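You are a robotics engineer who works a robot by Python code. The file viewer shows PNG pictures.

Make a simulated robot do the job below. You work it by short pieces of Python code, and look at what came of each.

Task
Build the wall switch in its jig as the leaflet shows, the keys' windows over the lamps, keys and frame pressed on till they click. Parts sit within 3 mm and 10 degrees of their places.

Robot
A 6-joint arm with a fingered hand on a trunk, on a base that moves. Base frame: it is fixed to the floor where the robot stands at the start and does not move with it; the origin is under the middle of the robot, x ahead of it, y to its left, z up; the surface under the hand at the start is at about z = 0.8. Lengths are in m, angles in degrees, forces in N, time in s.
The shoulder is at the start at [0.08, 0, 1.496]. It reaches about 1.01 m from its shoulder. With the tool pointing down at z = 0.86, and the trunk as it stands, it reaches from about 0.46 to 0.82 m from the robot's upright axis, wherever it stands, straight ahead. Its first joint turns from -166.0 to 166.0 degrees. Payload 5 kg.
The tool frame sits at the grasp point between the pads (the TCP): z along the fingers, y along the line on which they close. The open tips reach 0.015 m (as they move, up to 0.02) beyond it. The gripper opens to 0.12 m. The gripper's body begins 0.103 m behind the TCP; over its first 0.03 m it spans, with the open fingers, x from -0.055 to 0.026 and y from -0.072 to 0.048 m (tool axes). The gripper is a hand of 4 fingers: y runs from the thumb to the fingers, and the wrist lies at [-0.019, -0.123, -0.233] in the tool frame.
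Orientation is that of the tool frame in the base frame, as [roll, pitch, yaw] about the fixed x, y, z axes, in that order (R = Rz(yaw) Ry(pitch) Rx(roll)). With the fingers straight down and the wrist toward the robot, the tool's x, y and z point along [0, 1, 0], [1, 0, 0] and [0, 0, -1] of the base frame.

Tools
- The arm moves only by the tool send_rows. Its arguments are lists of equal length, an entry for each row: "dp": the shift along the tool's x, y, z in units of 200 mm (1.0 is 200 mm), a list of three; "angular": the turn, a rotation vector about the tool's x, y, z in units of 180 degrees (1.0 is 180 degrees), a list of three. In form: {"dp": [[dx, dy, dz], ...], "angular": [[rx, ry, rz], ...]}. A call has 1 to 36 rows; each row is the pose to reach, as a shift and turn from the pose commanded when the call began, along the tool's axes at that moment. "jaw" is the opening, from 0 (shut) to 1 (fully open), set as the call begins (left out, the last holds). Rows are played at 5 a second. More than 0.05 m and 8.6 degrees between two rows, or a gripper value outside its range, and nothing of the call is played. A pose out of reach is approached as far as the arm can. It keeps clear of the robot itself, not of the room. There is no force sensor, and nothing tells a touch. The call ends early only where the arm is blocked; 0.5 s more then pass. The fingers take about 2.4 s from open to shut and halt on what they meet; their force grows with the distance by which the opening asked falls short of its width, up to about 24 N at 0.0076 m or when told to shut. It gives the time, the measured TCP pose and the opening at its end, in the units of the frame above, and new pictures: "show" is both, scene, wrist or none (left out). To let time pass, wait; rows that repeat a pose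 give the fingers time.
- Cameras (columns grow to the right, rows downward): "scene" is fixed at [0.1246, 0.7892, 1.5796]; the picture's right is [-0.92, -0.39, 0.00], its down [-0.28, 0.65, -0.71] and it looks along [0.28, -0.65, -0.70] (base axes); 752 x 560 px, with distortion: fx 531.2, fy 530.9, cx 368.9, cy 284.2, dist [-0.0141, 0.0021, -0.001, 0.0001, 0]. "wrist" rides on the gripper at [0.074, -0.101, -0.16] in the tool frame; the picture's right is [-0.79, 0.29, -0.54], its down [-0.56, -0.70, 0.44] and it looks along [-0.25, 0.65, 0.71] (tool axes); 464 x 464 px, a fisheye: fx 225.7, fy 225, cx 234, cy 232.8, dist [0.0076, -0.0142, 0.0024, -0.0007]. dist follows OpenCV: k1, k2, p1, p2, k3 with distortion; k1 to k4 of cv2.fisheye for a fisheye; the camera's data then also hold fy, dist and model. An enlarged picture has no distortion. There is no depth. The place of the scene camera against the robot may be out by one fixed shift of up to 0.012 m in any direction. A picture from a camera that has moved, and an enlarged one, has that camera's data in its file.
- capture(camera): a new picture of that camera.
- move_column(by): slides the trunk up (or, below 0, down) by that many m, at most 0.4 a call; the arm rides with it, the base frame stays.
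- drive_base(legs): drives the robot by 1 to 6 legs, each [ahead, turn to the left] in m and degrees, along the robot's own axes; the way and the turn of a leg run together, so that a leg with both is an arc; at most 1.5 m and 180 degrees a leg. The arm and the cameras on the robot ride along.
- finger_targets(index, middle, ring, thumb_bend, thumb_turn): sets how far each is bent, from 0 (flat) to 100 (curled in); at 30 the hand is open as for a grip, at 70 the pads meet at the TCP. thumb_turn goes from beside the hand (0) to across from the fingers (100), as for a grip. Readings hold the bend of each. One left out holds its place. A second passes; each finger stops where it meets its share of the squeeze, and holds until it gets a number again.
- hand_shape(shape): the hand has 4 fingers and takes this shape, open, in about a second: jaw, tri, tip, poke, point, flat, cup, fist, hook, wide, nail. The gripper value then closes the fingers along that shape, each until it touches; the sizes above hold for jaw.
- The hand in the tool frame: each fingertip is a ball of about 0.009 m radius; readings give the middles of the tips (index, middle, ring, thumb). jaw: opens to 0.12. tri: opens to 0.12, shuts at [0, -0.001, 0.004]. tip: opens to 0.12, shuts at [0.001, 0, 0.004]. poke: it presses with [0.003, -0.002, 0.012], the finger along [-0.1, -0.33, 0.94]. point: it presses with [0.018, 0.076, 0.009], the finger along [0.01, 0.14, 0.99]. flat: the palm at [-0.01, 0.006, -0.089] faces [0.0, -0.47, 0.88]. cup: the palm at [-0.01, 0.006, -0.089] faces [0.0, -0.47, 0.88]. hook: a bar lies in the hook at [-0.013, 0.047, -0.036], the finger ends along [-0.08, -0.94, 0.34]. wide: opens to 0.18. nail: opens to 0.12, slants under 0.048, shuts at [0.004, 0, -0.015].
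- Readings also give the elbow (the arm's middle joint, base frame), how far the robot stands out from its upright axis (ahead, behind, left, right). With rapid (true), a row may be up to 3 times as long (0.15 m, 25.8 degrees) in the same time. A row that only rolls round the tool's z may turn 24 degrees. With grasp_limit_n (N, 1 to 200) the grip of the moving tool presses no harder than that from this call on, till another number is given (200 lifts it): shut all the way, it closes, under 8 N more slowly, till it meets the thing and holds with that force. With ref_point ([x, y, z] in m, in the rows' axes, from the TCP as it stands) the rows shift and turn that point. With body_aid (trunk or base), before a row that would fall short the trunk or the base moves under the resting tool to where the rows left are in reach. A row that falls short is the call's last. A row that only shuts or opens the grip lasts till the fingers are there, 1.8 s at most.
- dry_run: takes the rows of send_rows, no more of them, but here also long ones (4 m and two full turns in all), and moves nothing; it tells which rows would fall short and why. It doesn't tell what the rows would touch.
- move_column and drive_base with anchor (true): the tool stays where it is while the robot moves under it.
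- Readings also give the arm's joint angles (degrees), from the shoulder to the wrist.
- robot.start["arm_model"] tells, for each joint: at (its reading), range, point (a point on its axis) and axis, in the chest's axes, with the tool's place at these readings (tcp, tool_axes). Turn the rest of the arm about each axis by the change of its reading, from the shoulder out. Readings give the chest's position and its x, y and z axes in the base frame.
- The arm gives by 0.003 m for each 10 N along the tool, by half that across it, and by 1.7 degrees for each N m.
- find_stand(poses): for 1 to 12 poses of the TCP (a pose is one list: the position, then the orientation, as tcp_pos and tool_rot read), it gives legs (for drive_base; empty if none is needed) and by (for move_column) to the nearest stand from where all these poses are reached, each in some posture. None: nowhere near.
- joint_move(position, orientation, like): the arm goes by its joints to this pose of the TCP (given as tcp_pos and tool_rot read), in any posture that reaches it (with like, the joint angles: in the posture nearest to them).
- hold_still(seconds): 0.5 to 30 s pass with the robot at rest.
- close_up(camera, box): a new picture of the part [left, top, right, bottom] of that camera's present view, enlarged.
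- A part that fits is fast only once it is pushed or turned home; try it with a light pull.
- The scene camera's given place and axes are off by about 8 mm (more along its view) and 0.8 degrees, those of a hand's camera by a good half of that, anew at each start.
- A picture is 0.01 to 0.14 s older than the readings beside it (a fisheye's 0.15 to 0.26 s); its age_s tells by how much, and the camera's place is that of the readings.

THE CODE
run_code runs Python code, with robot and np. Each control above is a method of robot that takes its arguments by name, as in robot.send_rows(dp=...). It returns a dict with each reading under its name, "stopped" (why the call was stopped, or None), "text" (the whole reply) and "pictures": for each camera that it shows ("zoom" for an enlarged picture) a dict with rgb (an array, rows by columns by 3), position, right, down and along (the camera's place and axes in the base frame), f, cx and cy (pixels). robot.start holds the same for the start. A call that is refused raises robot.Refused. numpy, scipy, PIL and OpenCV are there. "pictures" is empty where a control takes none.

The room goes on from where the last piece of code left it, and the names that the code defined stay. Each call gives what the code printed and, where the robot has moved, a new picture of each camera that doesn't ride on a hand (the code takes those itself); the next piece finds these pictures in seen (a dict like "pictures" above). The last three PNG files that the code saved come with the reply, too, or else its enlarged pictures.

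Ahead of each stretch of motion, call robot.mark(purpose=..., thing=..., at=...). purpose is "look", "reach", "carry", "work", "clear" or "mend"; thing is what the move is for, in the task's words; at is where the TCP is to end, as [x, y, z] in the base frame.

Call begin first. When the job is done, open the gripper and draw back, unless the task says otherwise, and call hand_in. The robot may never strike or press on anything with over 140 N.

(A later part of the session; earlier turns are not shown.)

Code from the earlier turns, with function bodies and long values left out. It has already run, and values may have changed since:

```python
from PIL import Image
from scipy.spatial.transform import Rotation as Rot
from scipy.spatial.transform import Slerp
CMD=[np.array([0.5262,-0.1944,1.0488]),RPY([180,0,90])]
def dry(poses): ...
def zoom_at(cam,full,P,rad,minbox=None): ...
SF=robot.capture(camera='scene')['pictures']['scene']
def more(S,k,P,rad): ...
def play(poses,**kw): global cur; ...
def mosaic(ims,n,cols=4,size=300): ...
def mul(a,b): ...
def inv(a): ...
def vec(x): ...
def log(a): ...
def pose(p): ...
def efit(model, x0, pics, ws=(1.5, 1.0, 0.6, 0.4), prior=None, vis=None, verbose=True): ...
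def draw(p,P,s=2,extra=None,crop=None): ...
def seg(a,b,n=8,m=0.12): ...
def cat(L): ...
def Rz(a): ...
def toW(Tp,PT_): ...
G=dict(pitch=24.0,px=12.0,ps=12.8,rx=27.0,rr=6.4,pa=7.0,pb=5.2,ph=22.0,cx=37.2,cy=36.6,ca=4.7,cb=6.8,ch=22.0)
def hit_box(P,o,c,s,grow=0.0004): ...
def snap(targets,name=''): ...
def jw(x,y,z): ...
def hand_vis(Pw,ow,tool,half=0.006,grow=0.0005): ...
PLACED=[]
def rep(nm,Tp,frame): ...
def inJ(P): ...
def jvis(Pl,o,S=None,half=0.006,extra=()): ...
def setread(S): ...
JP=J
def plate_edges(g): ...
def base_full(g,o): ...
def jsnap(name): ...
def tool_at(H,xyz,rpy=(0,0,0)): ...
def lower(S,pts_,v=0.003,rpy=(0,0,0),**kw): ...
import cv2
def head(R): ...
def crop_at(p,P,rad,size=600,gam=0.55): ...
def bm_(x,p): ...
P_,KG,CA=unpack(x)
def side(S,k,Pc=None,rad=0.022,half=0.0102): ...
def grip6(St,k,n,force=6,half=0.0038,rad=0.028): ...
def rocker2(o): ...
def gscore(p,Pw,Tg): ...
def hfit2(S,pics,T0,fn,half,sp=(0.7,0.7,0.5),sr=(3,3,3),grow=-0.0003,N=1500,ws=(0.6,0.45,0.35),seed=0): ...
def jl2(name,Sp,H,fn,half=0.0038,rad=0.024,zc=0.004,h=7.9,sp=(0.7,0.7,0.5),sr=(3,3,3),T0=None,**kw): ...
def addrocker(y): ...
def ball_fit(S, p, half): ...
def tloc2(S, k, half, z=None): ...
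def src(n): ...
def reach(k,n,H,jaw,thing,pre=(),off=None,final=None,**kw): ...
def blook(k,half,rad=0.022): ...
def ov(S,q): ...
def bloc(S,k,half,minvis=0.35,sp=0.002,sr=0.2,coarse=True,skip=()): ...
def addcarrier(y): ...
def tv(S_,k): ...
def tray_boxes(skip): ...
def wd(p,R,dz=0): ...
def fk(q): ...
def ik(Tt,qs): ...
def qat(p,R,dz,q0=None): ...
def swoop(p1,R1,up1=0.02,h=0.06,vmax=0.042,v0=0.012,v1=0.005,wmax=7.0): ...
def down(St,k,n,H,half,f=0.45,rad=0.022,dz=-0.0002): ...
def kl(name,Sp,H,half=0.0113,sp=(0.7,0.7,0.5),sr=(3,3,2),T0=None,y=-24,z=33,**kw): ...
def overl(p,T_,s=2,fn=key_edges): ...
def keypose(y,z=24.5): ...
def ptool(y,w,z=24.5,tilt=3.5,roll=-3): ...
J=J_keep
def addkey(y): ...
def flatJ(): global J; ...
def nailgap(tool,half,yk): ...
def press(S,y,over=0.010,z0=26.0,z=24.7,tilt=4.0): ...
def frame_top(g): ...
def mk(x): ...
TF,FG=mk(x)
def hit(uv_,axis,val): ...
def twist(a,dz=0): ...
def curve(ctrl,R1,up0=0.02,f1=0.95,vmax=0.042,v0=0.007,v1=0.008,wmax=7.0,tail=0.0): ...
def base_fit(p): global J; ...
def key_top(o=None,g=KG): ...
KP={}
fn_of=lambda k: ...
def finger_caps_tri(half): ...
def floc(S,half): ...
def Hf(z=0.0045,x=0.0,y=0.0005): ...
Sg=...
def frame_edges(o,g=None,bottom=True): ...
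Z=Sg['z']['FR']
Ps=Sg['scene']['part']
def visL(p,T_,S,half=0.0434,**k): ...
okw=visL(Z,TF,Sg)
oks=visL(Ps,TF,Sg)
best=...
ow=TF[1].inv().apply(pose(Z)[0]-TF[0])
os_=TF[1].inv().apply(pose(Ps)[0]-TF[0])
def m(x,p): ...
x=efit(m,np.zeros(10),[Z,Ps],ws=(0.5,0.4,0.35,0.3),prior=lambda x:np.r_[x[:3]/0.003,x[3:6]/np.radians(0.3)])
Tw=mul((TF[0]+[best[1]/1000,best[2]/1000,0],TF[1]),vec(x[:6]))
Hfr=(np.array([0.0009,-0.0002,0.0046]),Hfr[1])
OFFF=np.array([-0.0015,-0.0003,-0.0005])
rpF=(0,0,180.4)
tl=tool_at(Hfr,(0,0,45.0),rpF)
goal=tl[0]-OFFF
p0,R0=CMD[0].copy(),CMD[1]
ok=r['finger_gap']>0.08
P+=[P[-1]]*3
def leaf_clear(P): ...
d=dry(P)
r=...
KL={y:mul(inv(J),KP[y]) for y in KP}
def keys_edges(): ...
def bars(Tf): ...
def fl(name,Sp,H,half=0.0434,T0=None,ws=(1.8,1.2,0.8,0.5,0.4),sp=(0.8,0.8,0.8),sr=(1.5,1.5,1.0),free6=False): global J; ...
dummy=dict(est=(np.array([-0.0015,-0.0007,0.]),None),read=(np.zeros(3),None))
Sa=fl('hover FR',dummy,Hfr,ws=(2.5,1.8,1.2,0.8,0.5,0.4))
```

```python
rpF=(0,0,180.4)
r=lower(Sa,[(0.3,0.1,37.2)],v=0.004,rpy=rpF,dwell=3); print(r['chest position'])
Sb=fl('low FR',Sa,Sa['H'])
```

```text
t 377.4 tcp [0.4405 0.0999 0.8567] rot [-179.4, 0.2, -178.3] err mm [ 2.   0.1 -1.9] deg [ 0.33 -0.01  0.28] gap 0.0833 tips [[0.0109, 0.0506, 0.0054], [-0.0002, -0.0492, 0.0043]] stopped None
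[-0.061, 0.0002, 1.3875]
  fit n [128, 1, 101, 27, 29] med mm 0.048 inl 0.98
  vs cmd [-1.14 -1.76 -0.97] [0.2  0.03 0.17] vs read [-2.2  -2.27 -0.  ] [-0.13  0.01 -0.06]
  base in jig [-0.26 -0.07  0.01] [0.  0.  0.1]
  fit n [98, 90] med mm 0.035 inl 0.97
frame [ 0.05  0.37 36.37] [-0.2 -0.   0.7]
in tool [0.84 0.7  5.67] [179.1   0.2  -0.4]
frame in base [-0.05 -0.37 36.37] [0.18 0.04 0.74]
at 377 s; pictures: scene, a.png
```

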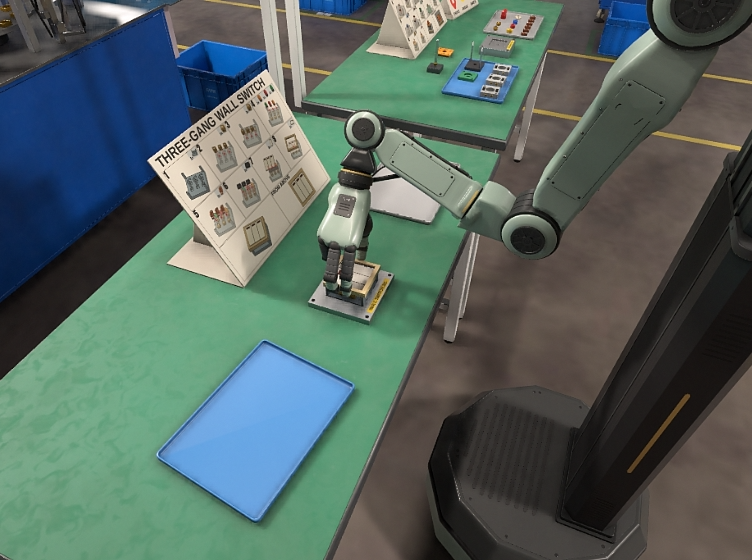

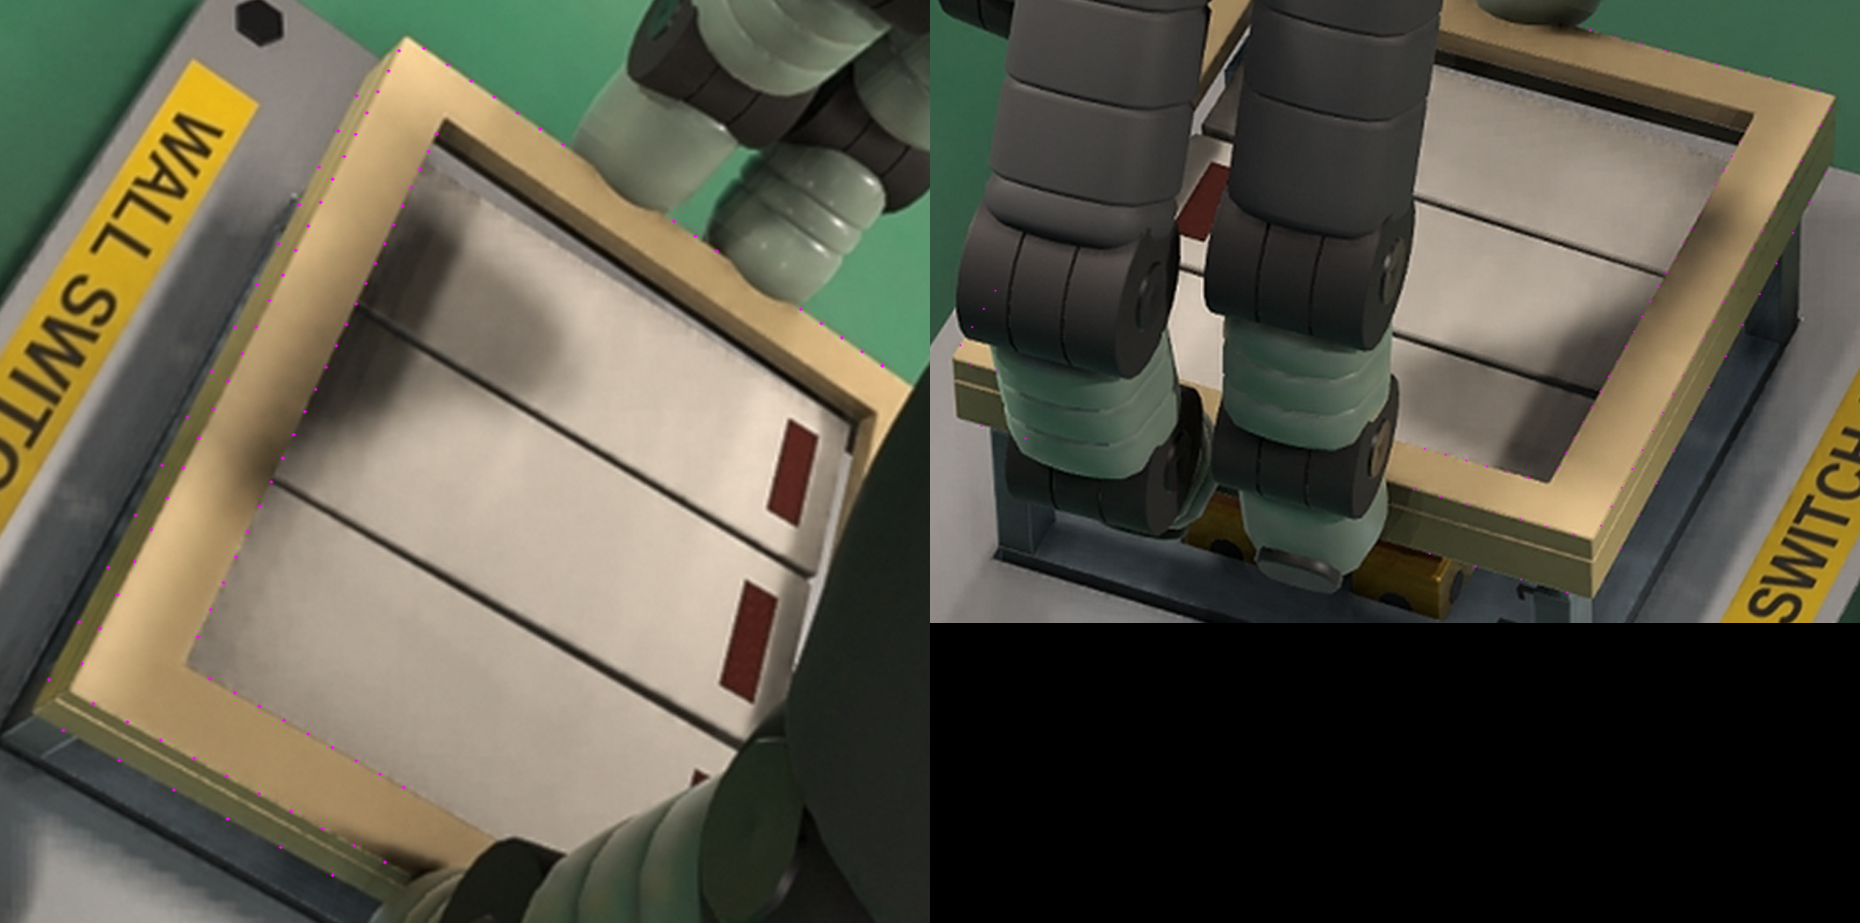

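```python
Rk=Sb['T'][1]; p0,R0=CMD[0].copy(),CMD[1]
def fmove(dx,dy,dz): return (p0+J[1].apply([dx,dy,dz])/1000,R0)
r=play([fmove(0.35,0.55,-1.5),fmove(0.35,0.55,-3.4),fmove(0.2,0.5,-5.4),fmove(0.1,0.45,-7.5),fmove(0.1,0.45,-7.5),fmove(0.1,0.45,-7.5)]); print(r['chest position'])
Sc=fl('on FR',Sb,Sb['H'])
```

```text
t 378.7 tcp [0.4395 0.0994 0.8505] rot [-179.4, 0.2, -178.4] err mm [ 1.  -0.9 -0.6] deg [ 0.33 -0.01  0.18] gap 0.083 tips [[0.0109, 0.0506, 0.0054], [-0.0002, -0.0492, 0.0043]] stopped None
[-0.0608, 0.0003, 1.3875]
  fit n [123, 0, 98, 13, 13] med mm 0.04 inl 0.97
  vs cmd [-1.68 -1.65 -0.75] [0.08 0.04 0.1 ] vs read [-1.73 -1.07  0.35] [-0.18  0.02 -0.05]
  base in jig [-0.15 -0.04  0.  ] [-0.   0.   0.5]
  fit n [96, 90] med mm 0.067 inl 0.83
frame [ 0.59 -0.06 29.07] [-0.4  1.2 -0. ]
in tool [0.83 0.59 5.7 ] [178.7  -1.1  -0.1]
frame in base [-0.59  0.06 29.07] [ 0.47 -1.23 -0.03]
at 379 s; pictures: scene, a.png
```

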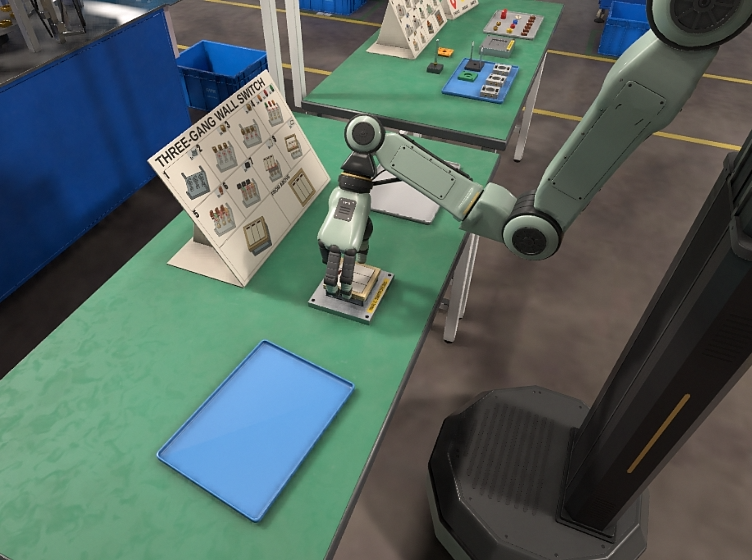

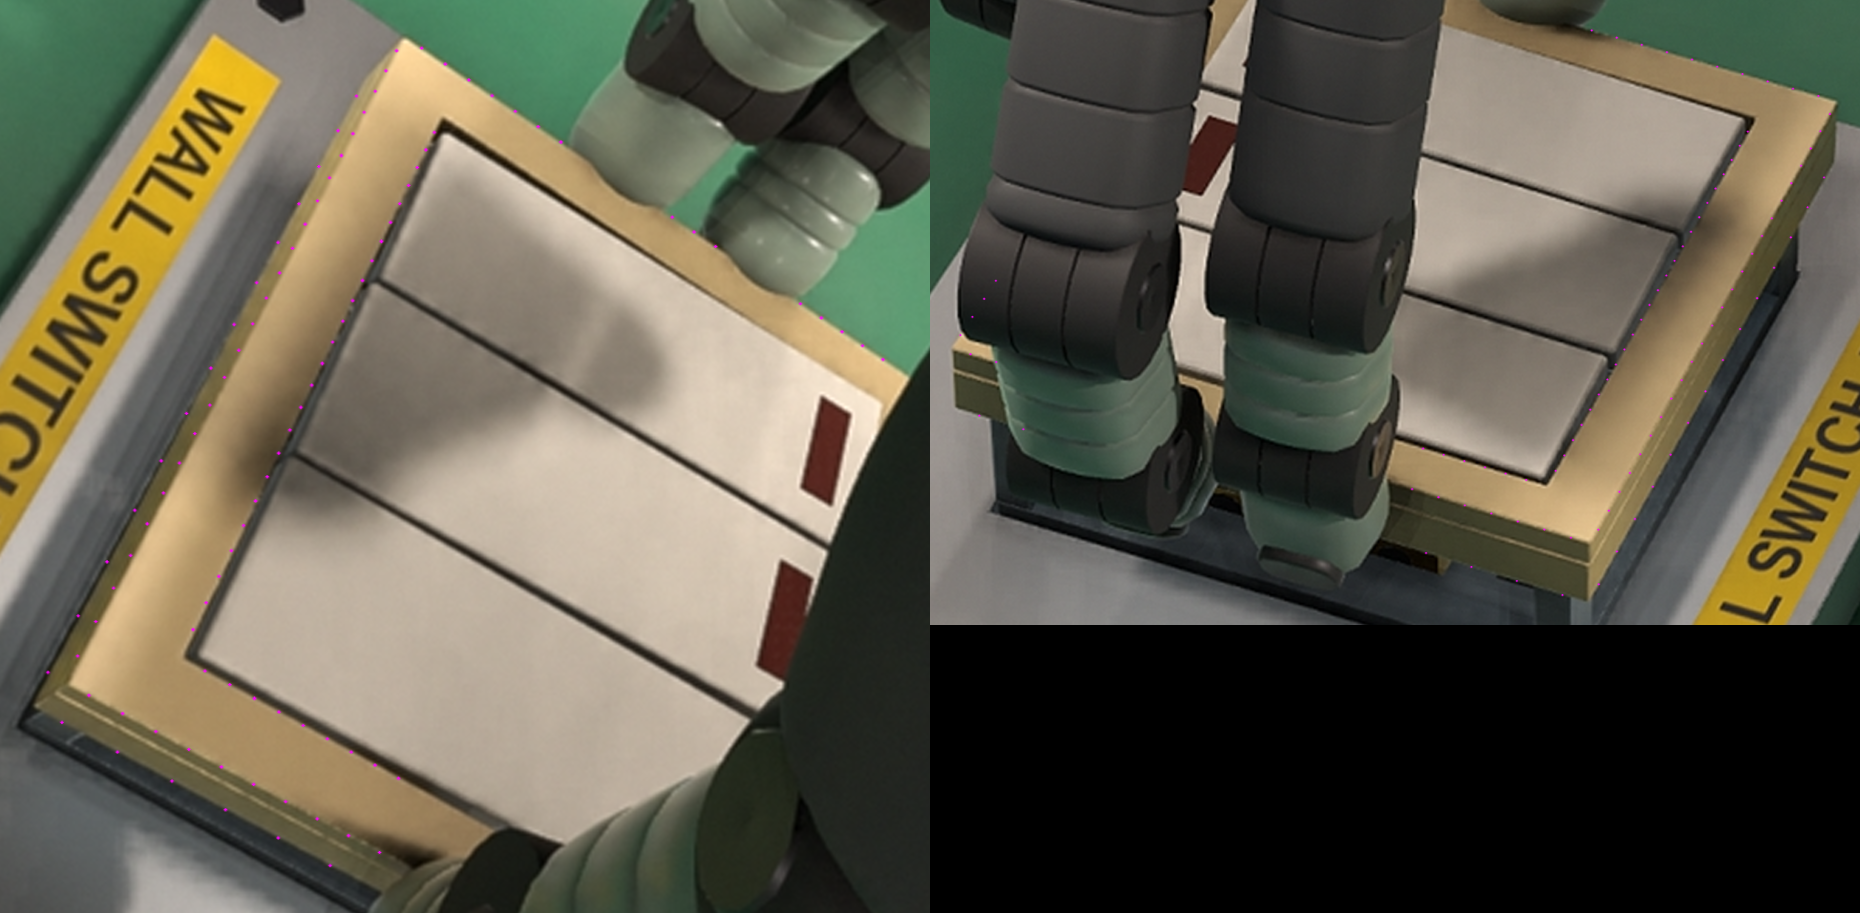

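```python
p0,R0=CMD[0].copy(),CMD[1]
robot.mark(purpose='work',thing='frame',at=fmove(0.6,0,-7.5)[0].round(4).tolist())
r=play([fmove(0.6,0,-1.6),fmove(0.6,0,-3.4),fmove(0.6,0,-5.4),fmove(0.6,0,-7.5),fmove(0.6,0,-7.5)],jaw=0.0,grasp_limit_n=16); print(r['chest position'],r['fingertips'])
Sd=fl('pressed FR',Sc,None,T0=(jw(0,0,27.5),J[1]*Rz(180)),sp=(0.5,0.5,1.2),sr=(1,1,0.7))
```

```text
t 379.9 tcp [0.4397 0.0998 0.8479] rot [-179.4, 0.3, -178.4] err mm [ 0.6 -0.5  4.3] deg [ 0.33 -0.11  0.18] gap 0.0815 tips [[0.0115, 0.0502, 0.0051], [0.0013, -0.0499, 0.0037]] stopped None
[-0.0613, -0.0007, 1.3875] [[0.0115, 0.0502, 0.0051], [-0.0112, 0.0501, 0.0046], [-0.0341, -0.0054, -0.0786], [0.0013, -0.0499, 0.0037]]
  fit n [125, 0, 100, 8, 8] med mm 0.043 inl 1.0
  vs cmd [-1.31 -1.42  3.29] [ 0.18 -0.21  0.06] vs read [-1.81 -0.97 -0.76] [-0.09 -0.15 -0.12]
  base in jig [-0.17 -0.01  0.  ] [-0.   0.   0.6]
  fit n [95, 89] med mm 0.059 inl 0.92
frame [ 0.24 -0.02 27.23] [-0.  -0.  -0.2]
in tool [1.49 0.33 4.07] [179.2   0.4  -0.1]
frame in base [-0.24  0.02 27.23] [ 0.03  0.02 -0.24]
at 380 s; pictures: scene, a.png
```

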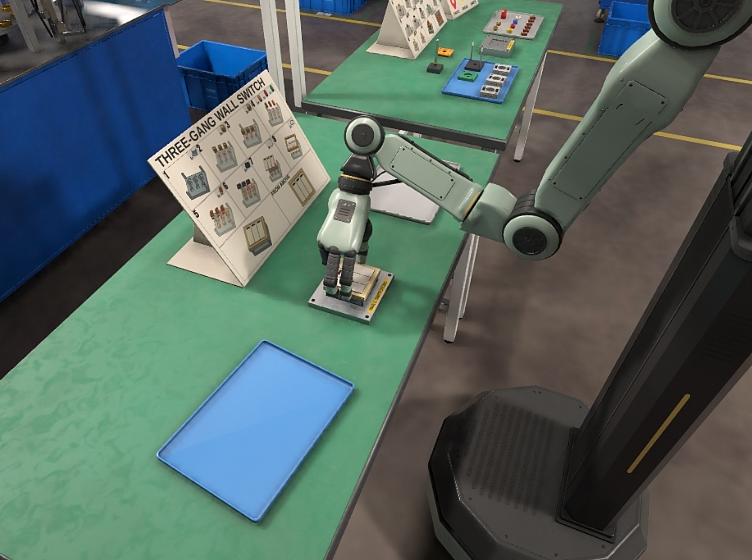

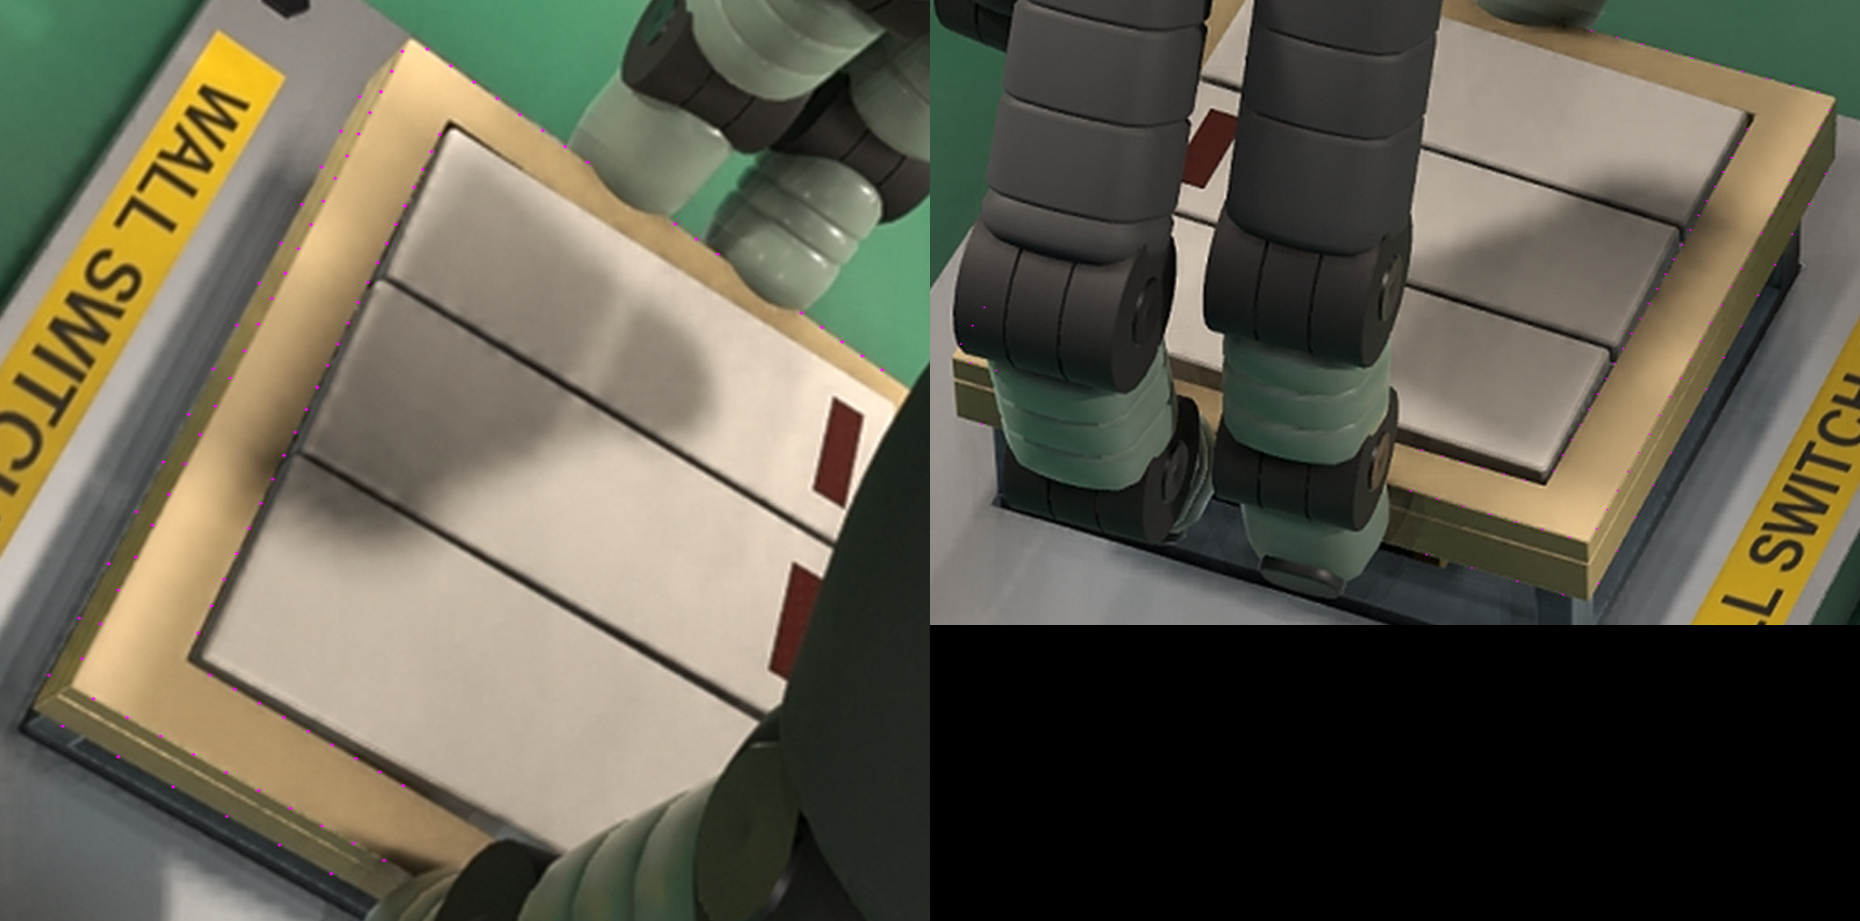

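```python
p0,R0=CMD[0].copy(),CMD[1]; J_keep=J
robot.mark(purpose='work',thing='frame',at=fmove(0,0,6.6)[0].round(4).tolist())
r=play([fmove(0,0,2.2),fmove(0,0,4.4),fmove(0,0,6.6),fmove(0,0,6.6)]); print(r['chest position'],r['fingertips'])
Se=fl('pulled FR',Sd,None,T0=(jw(0,0,28.6),J[1]*Rz(180)),sp=(0.5,0.5,1.2),sr=(1,1,0.7),free6=True,ws=(2.2,1.6,1.2,0.8,0.5,0.4))
A=crop_at(Sd['scene']['base'],jw(-10,25,10),0.04,900,0.6)[0]; B=crop_at(Se['scene']['base'],jw(-10,25,10),0.04,900,0.6)[0]
D=np.stack([A.mean(2),B.mean(2),B.mean(2)],2).astype(np.uint8)
mosaic([A,B,D],'b.png',3,640)
```

```text
t 380.8 tcp [0.4407 0.1001 0.8484] rot [-179.0, 0.1, -178.5] err mm [ 1.6 -0.2 -1.8] deg [-0.07  0.08  0.08] gap 0.081 tips [[0.0115, 0.0504, 0.0053], [0.0013, -0.0499, 0.0037]] stopped None
[-0.0602, -0.0001, 1.387] [[0.0115, 0.0504, 0.0053], [-0.0112, 0.0501, 0.0046], [-0.0341, -0.0054, -0.0786], [0.0013, -0.0499, 0.0037]]
  fit n [123, 0, 100, 9, 9] med mm 0.05 inl 0.98
  vs cmd [-1.05 -1.28 -1.85] [-0.16  0.13  0.1 ] vs read [-2.07 -1.56  0.16] [-0.07 -0.01 -0.01]
  base in jig [ 0.66 -0.44  0.96] [0.1 0.6 0.6]
  fit n [96, 86] med mm 0.102 inl 0.71
frame [ 0.87 -0.41 26.39] [-0.1  0.5 -0.5]
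in tool [1.28 0.14 5.42] [178.7   0.1   0.2]
frame in base [-0.87  0.41 26.39] [ 0.14 -0.54 -0.48]
at 381 s; pictures: scene, a.png, b.png
```

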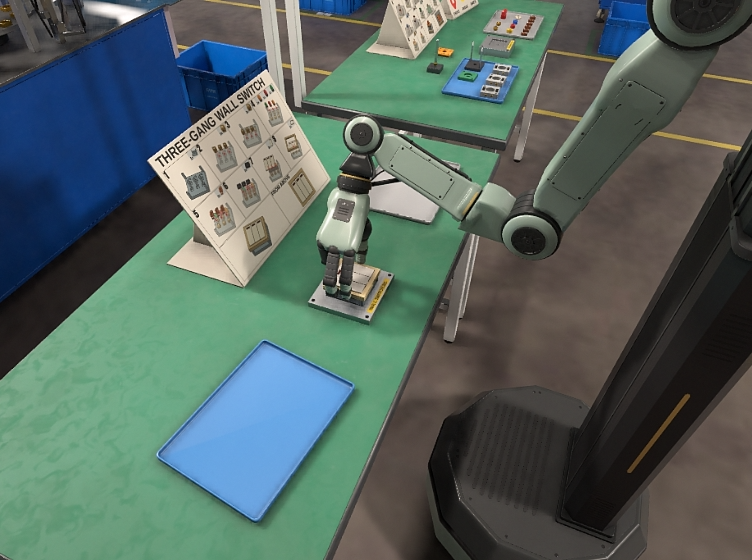

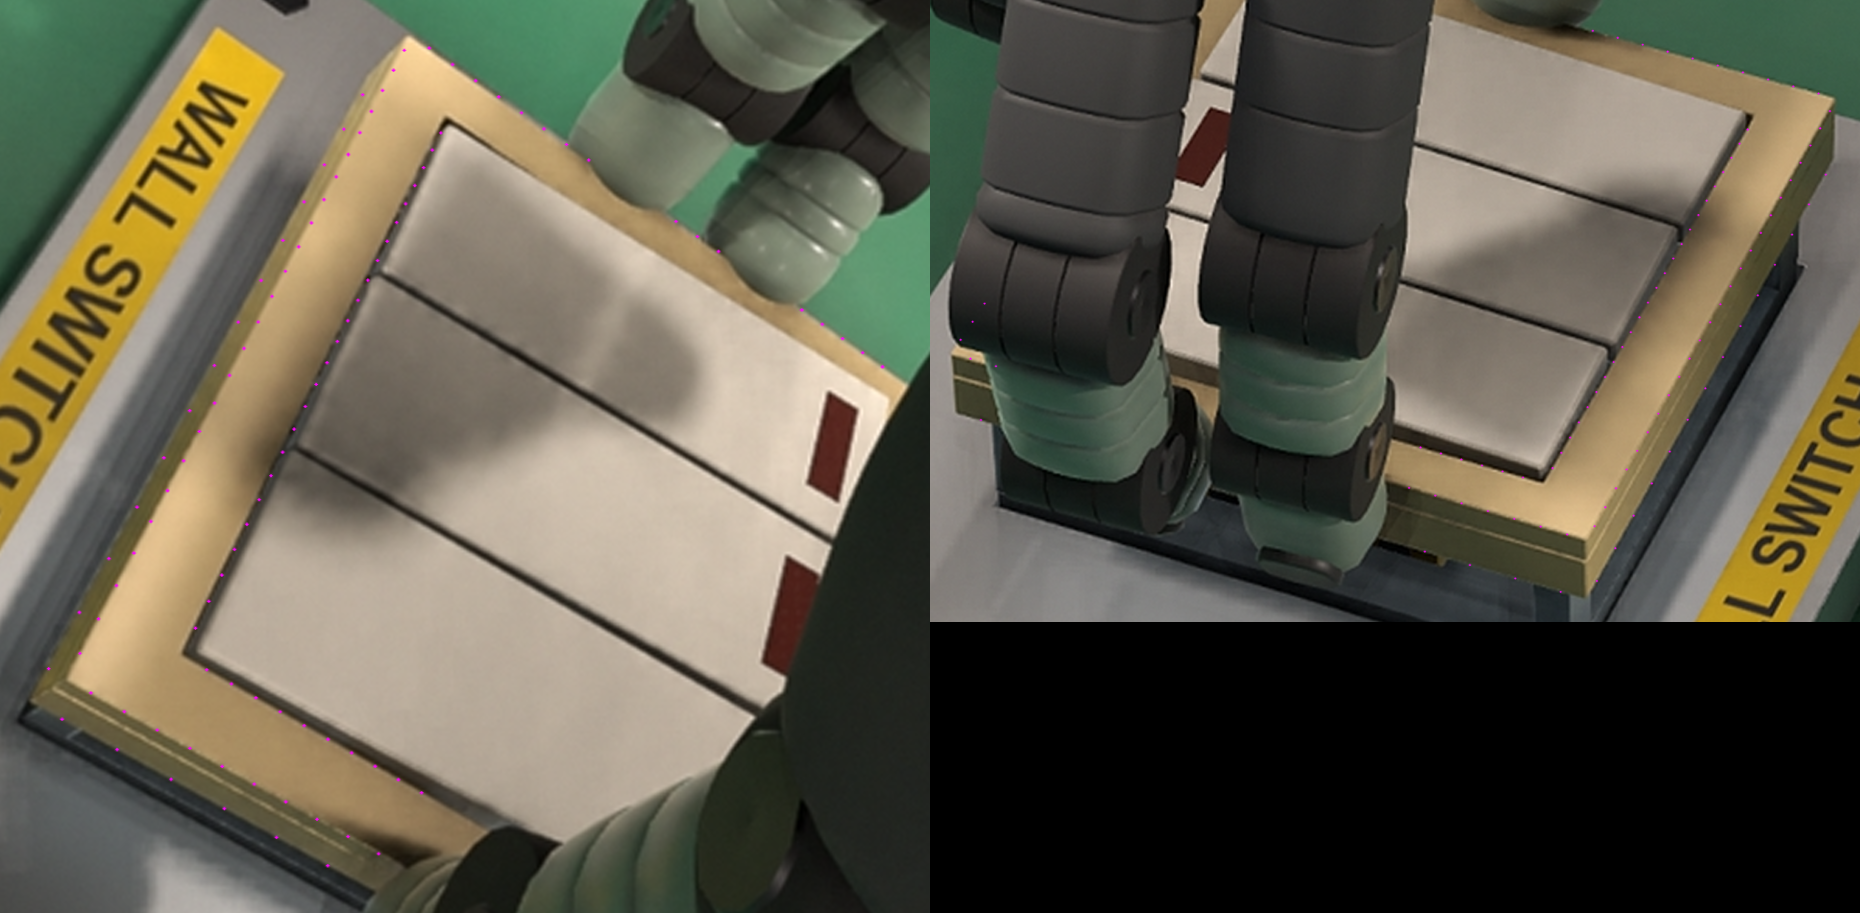

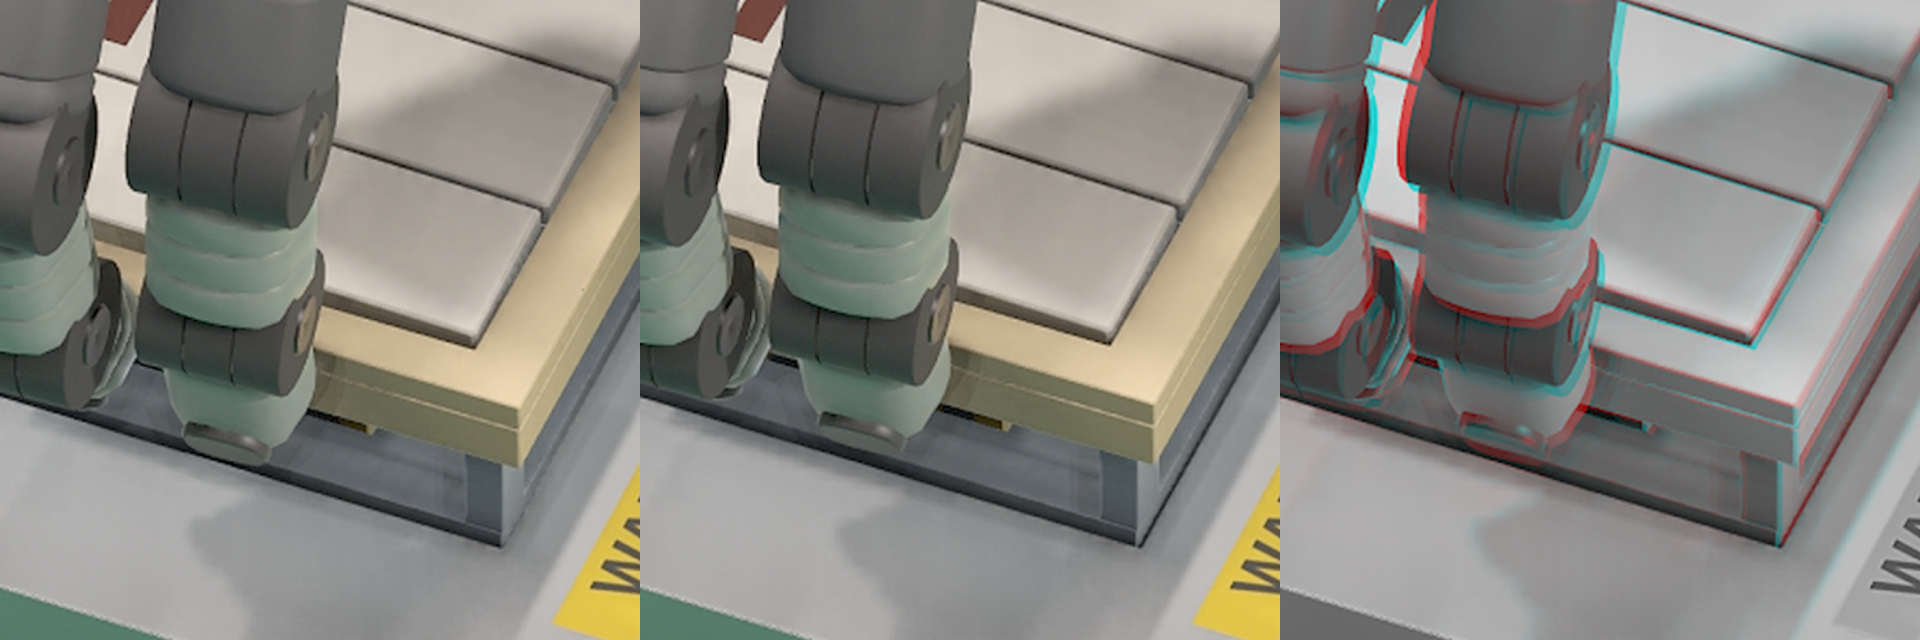

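```python
J=J_keep; p1=CMD[0].copy()
robot.mark(purpose='work',thing='frame',at=(p1+[0,0,0.0018]).round(4).tolist())
r=play([(p1+[0,0,0.0018],R0)]*3); print(r['chest position'],r['fingertips'])
zb=zoom_at('scene',SF,jw(0,25,5),0.055)
A=crop_at(Sd['scene']['base'],jw(-22,30,12),0.028,900,0.6)[0]; B=crop_at(zb,jw(-22,30,12),0.028,900,0.6)[0]
D=np.stack([A.mean(2),B.mean(2),B.mean(2)],2).astype(np.uint8)
mosaic([A,B,D],'b.png',3,640)
```

```text
t 381.7 tcp [0.4409 0.1005 0.853 ] rot [-178.9, 0.3, -178.5] err mm [1.8 0.2 1. ] deg [-0.17 -0.12  0.08] gap 0.0718 tips [[0.011, 0.0471, 0.0048], [0.0003, -0.044, 0.0033]] stopped None
[-0.0607, 0.0001, 1.3872] [[0.011, 0.0471, 0.0048], [-0.0102, 0.0468, 0.004], [-0.0341, -0.0054, -0.0786], [0.0003, -0.044, 0.0033]]
at 382 s; pictures: scene, b.png
```

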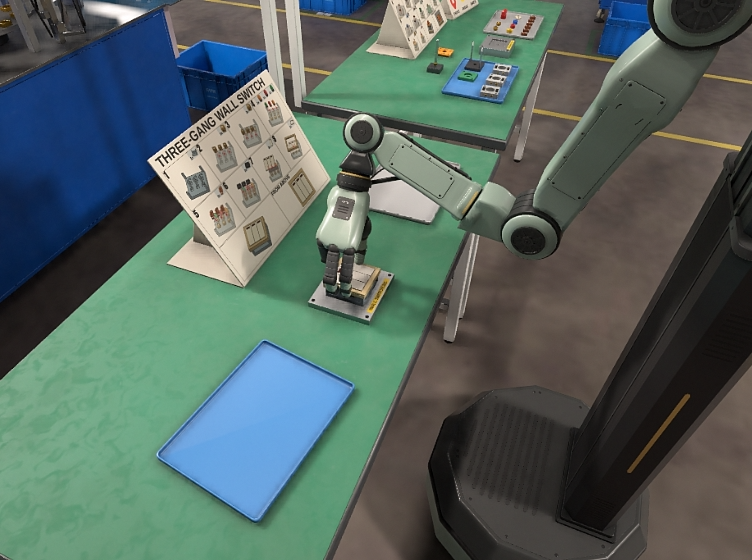

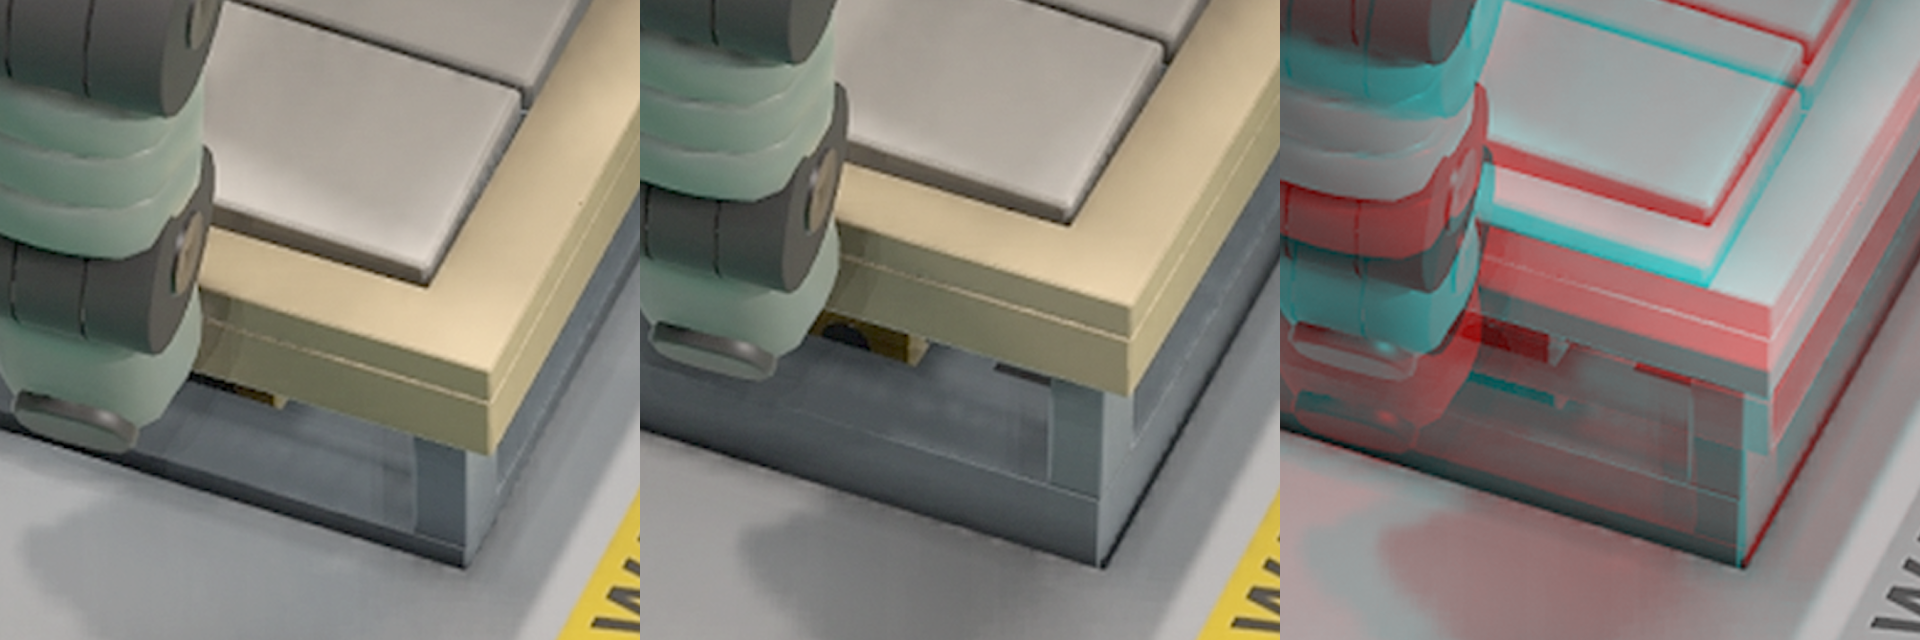

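```python
S=snap({'jig':(jw(0,0,10),0.075)},'tilted'); zs=zoom_at('scene',SF,jw(0,0,15),0.07)
mosaic([S['z']['jig']['rgb'],zs['rgb']],'a.png',2,930)
print(cur['bend'],cur['finger_gap'])
```

```text
[45.0, 45.0, 100.0, 47.0, 99.0] 0.0718
at 382 s; pictures: a.png
```

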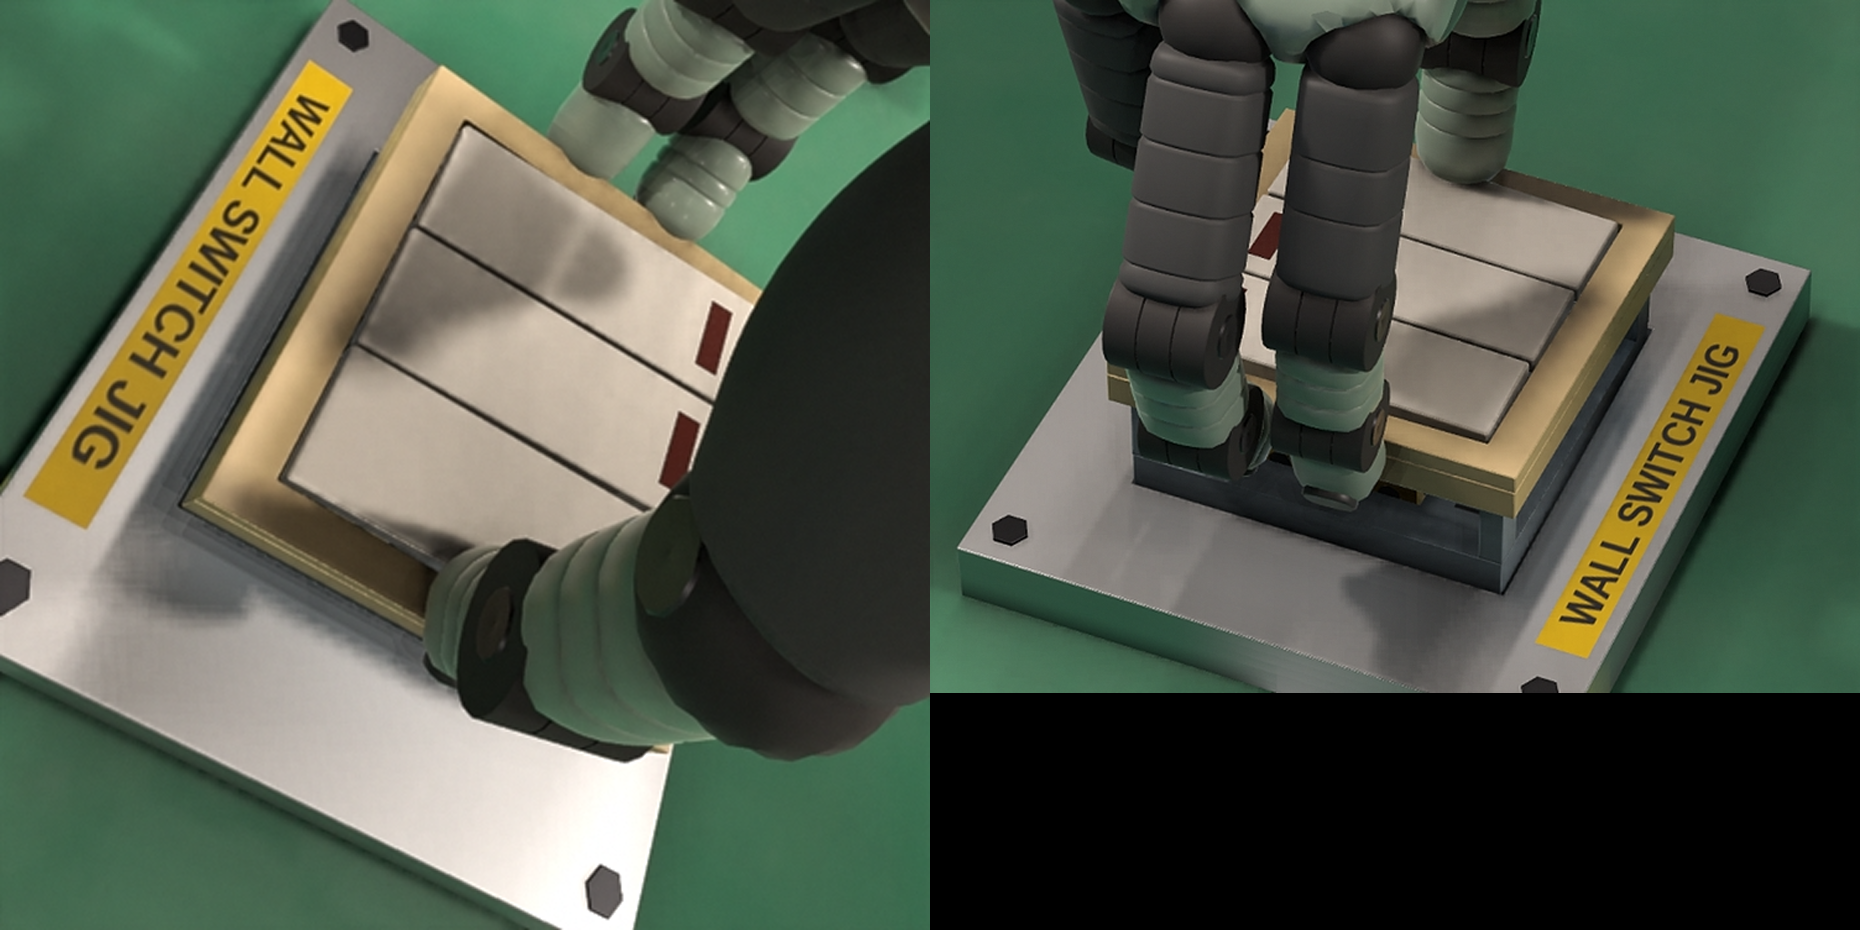

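```python
setread(S); S['est']=(S['read'][0]+(Se['est'][0]-Se['read'][0]),S['read'][1]); S['scene']['fr']=zs; more(S,'fr',jw(0,0,30),0.066)
Fs=(jw(0,0,27.2),J[1]*Rz(180)); piv=jw(0,-40,-10); ax=J[1].apply([1,0,0])
def rock(T_,a): R=Rot.from_rotvec(ax*np.radians(a)); return (piv+R.apply(T_[0]-piv),R*T_[1])
PL=list(PLACED); PLACED.clear()
try: Tt=hfit2(S,[S['z']['fr'],zs],rock(Fs,4.3),frame_edges,0.040,sp=(0.8,1.2,1.0),sr=(1.5,1,0.7),grow=0.001,ws=(0.5,0.4,0.3),N=4200)
finally: PLACED.extend(PL)
print('frame in base',inJ(Tt[0]).round(2),np.degrees((Tt[1]*Fs[1].inv()).as_rotvec()).round(2),'model',inJ(rock(Fs,4.3)[0]).round(2))
mosaic(hfit2.ims,'a.png',2,930)
```

```text
fit n [90, 88] med mm 0.051 inl 0.93
frame in base [ 0.31 -1.76 30.12] [ 3.95  0.33 -0.35] model [ 0.   -2.9  30.09]
at 382 s; pictures: a.png
```

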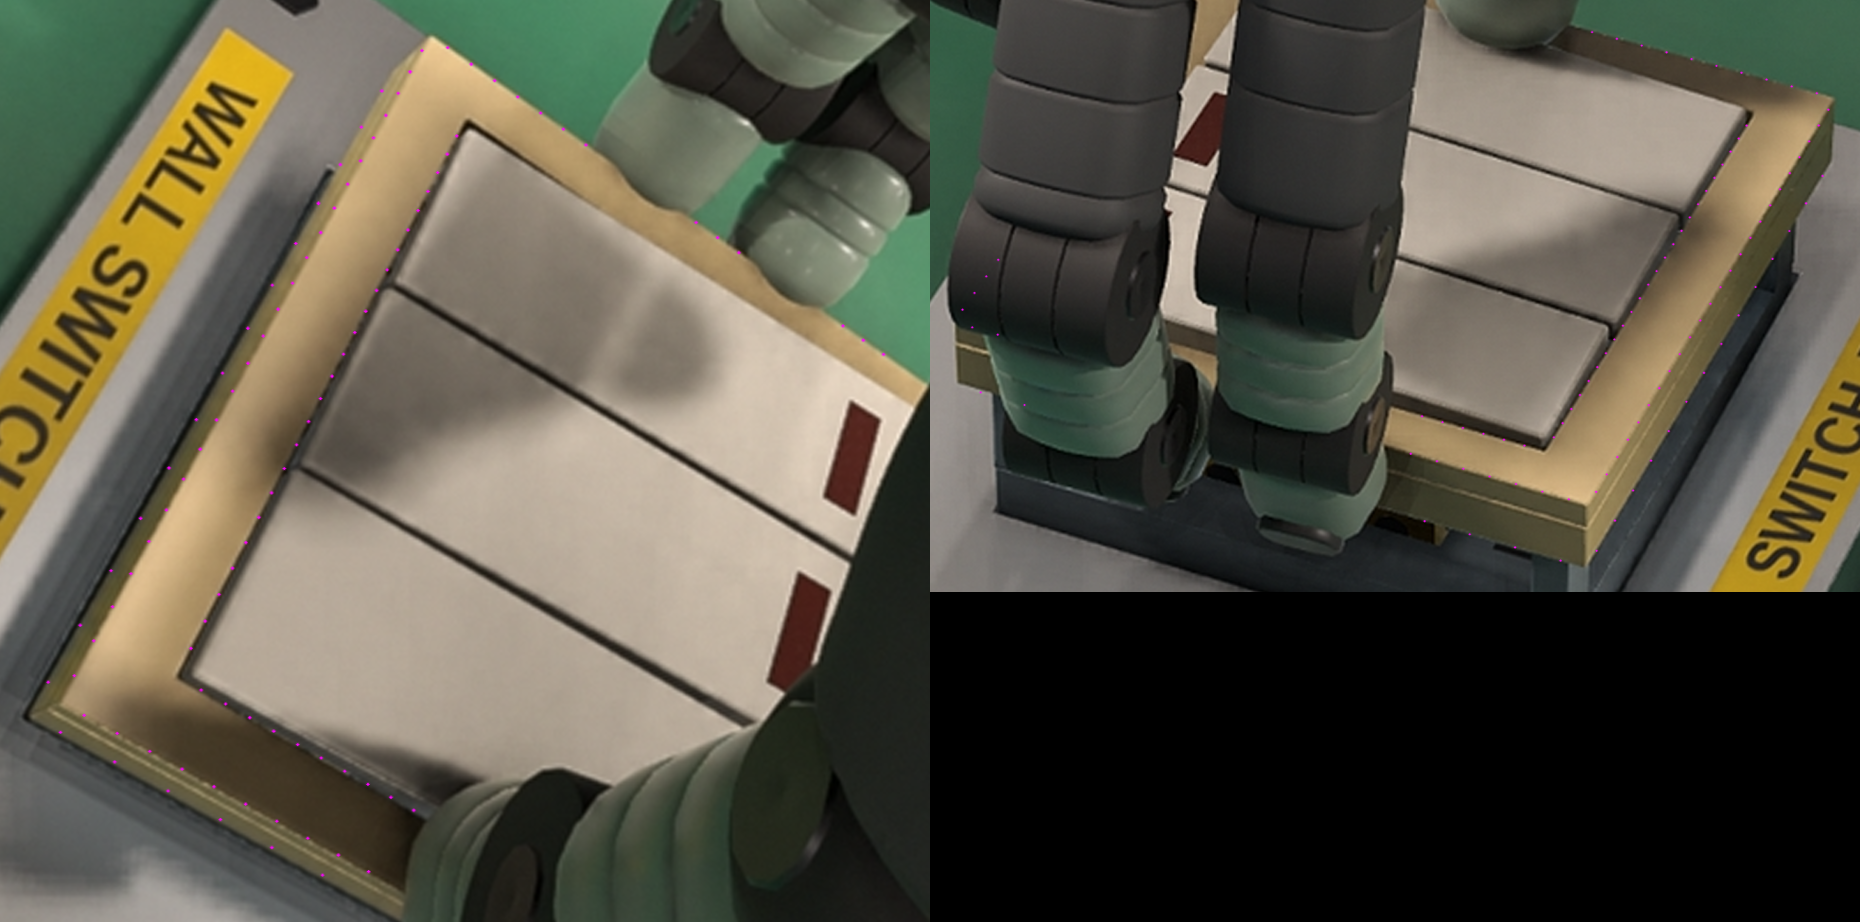

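```python
Dm=mul(Fs,inv(Tt)); p0,R0=CMD[0].copy(),CMD[1]; Tend=mul(Dm,(p0,R0)); print(((Tend[0]-p0)*1000).round(2),np.degrees(Dm[1].as_rotvec()).round(2))
sl=Slerp([0,1],Rot.concatenate([R0,Tend[1]]))
robot.mark(purpose='mend',thing='wall switch',at=Tend[0].round(4).tolist())
r=play([(p0+(Tend[0]-p0)*f,sl(f)) for f in(0.33,0.66,1,1)]); print(r['chest position'])
zb=zoom_at('scene',SF,jw(0,0,15),0.07); Image.fromarray(cv2.resize(zb['rgb'],None,fx=1.5,fy=1.5,interpolation=cv2.INTER_CUBIC)).save('a.png')
```

```text
[-0.42  2.19 -3.12] [-3.95 -0.33  0.35]
t 383.0 tcp [0.4401 0.1034 0.851 ] rot [-175.1, 0.3, -178.1] err mm [1.4 0.9 2.2] deg [-0.01  0.1   0.1 ] gap 0.0719 tips [[0.011, 0.0471, 0.0048], [0.0008, -0.0435, 0.0042]] stopped None
[-0.0607, 0.0002, 1.3871]
at 383 s; pictures: scene, a.png
```

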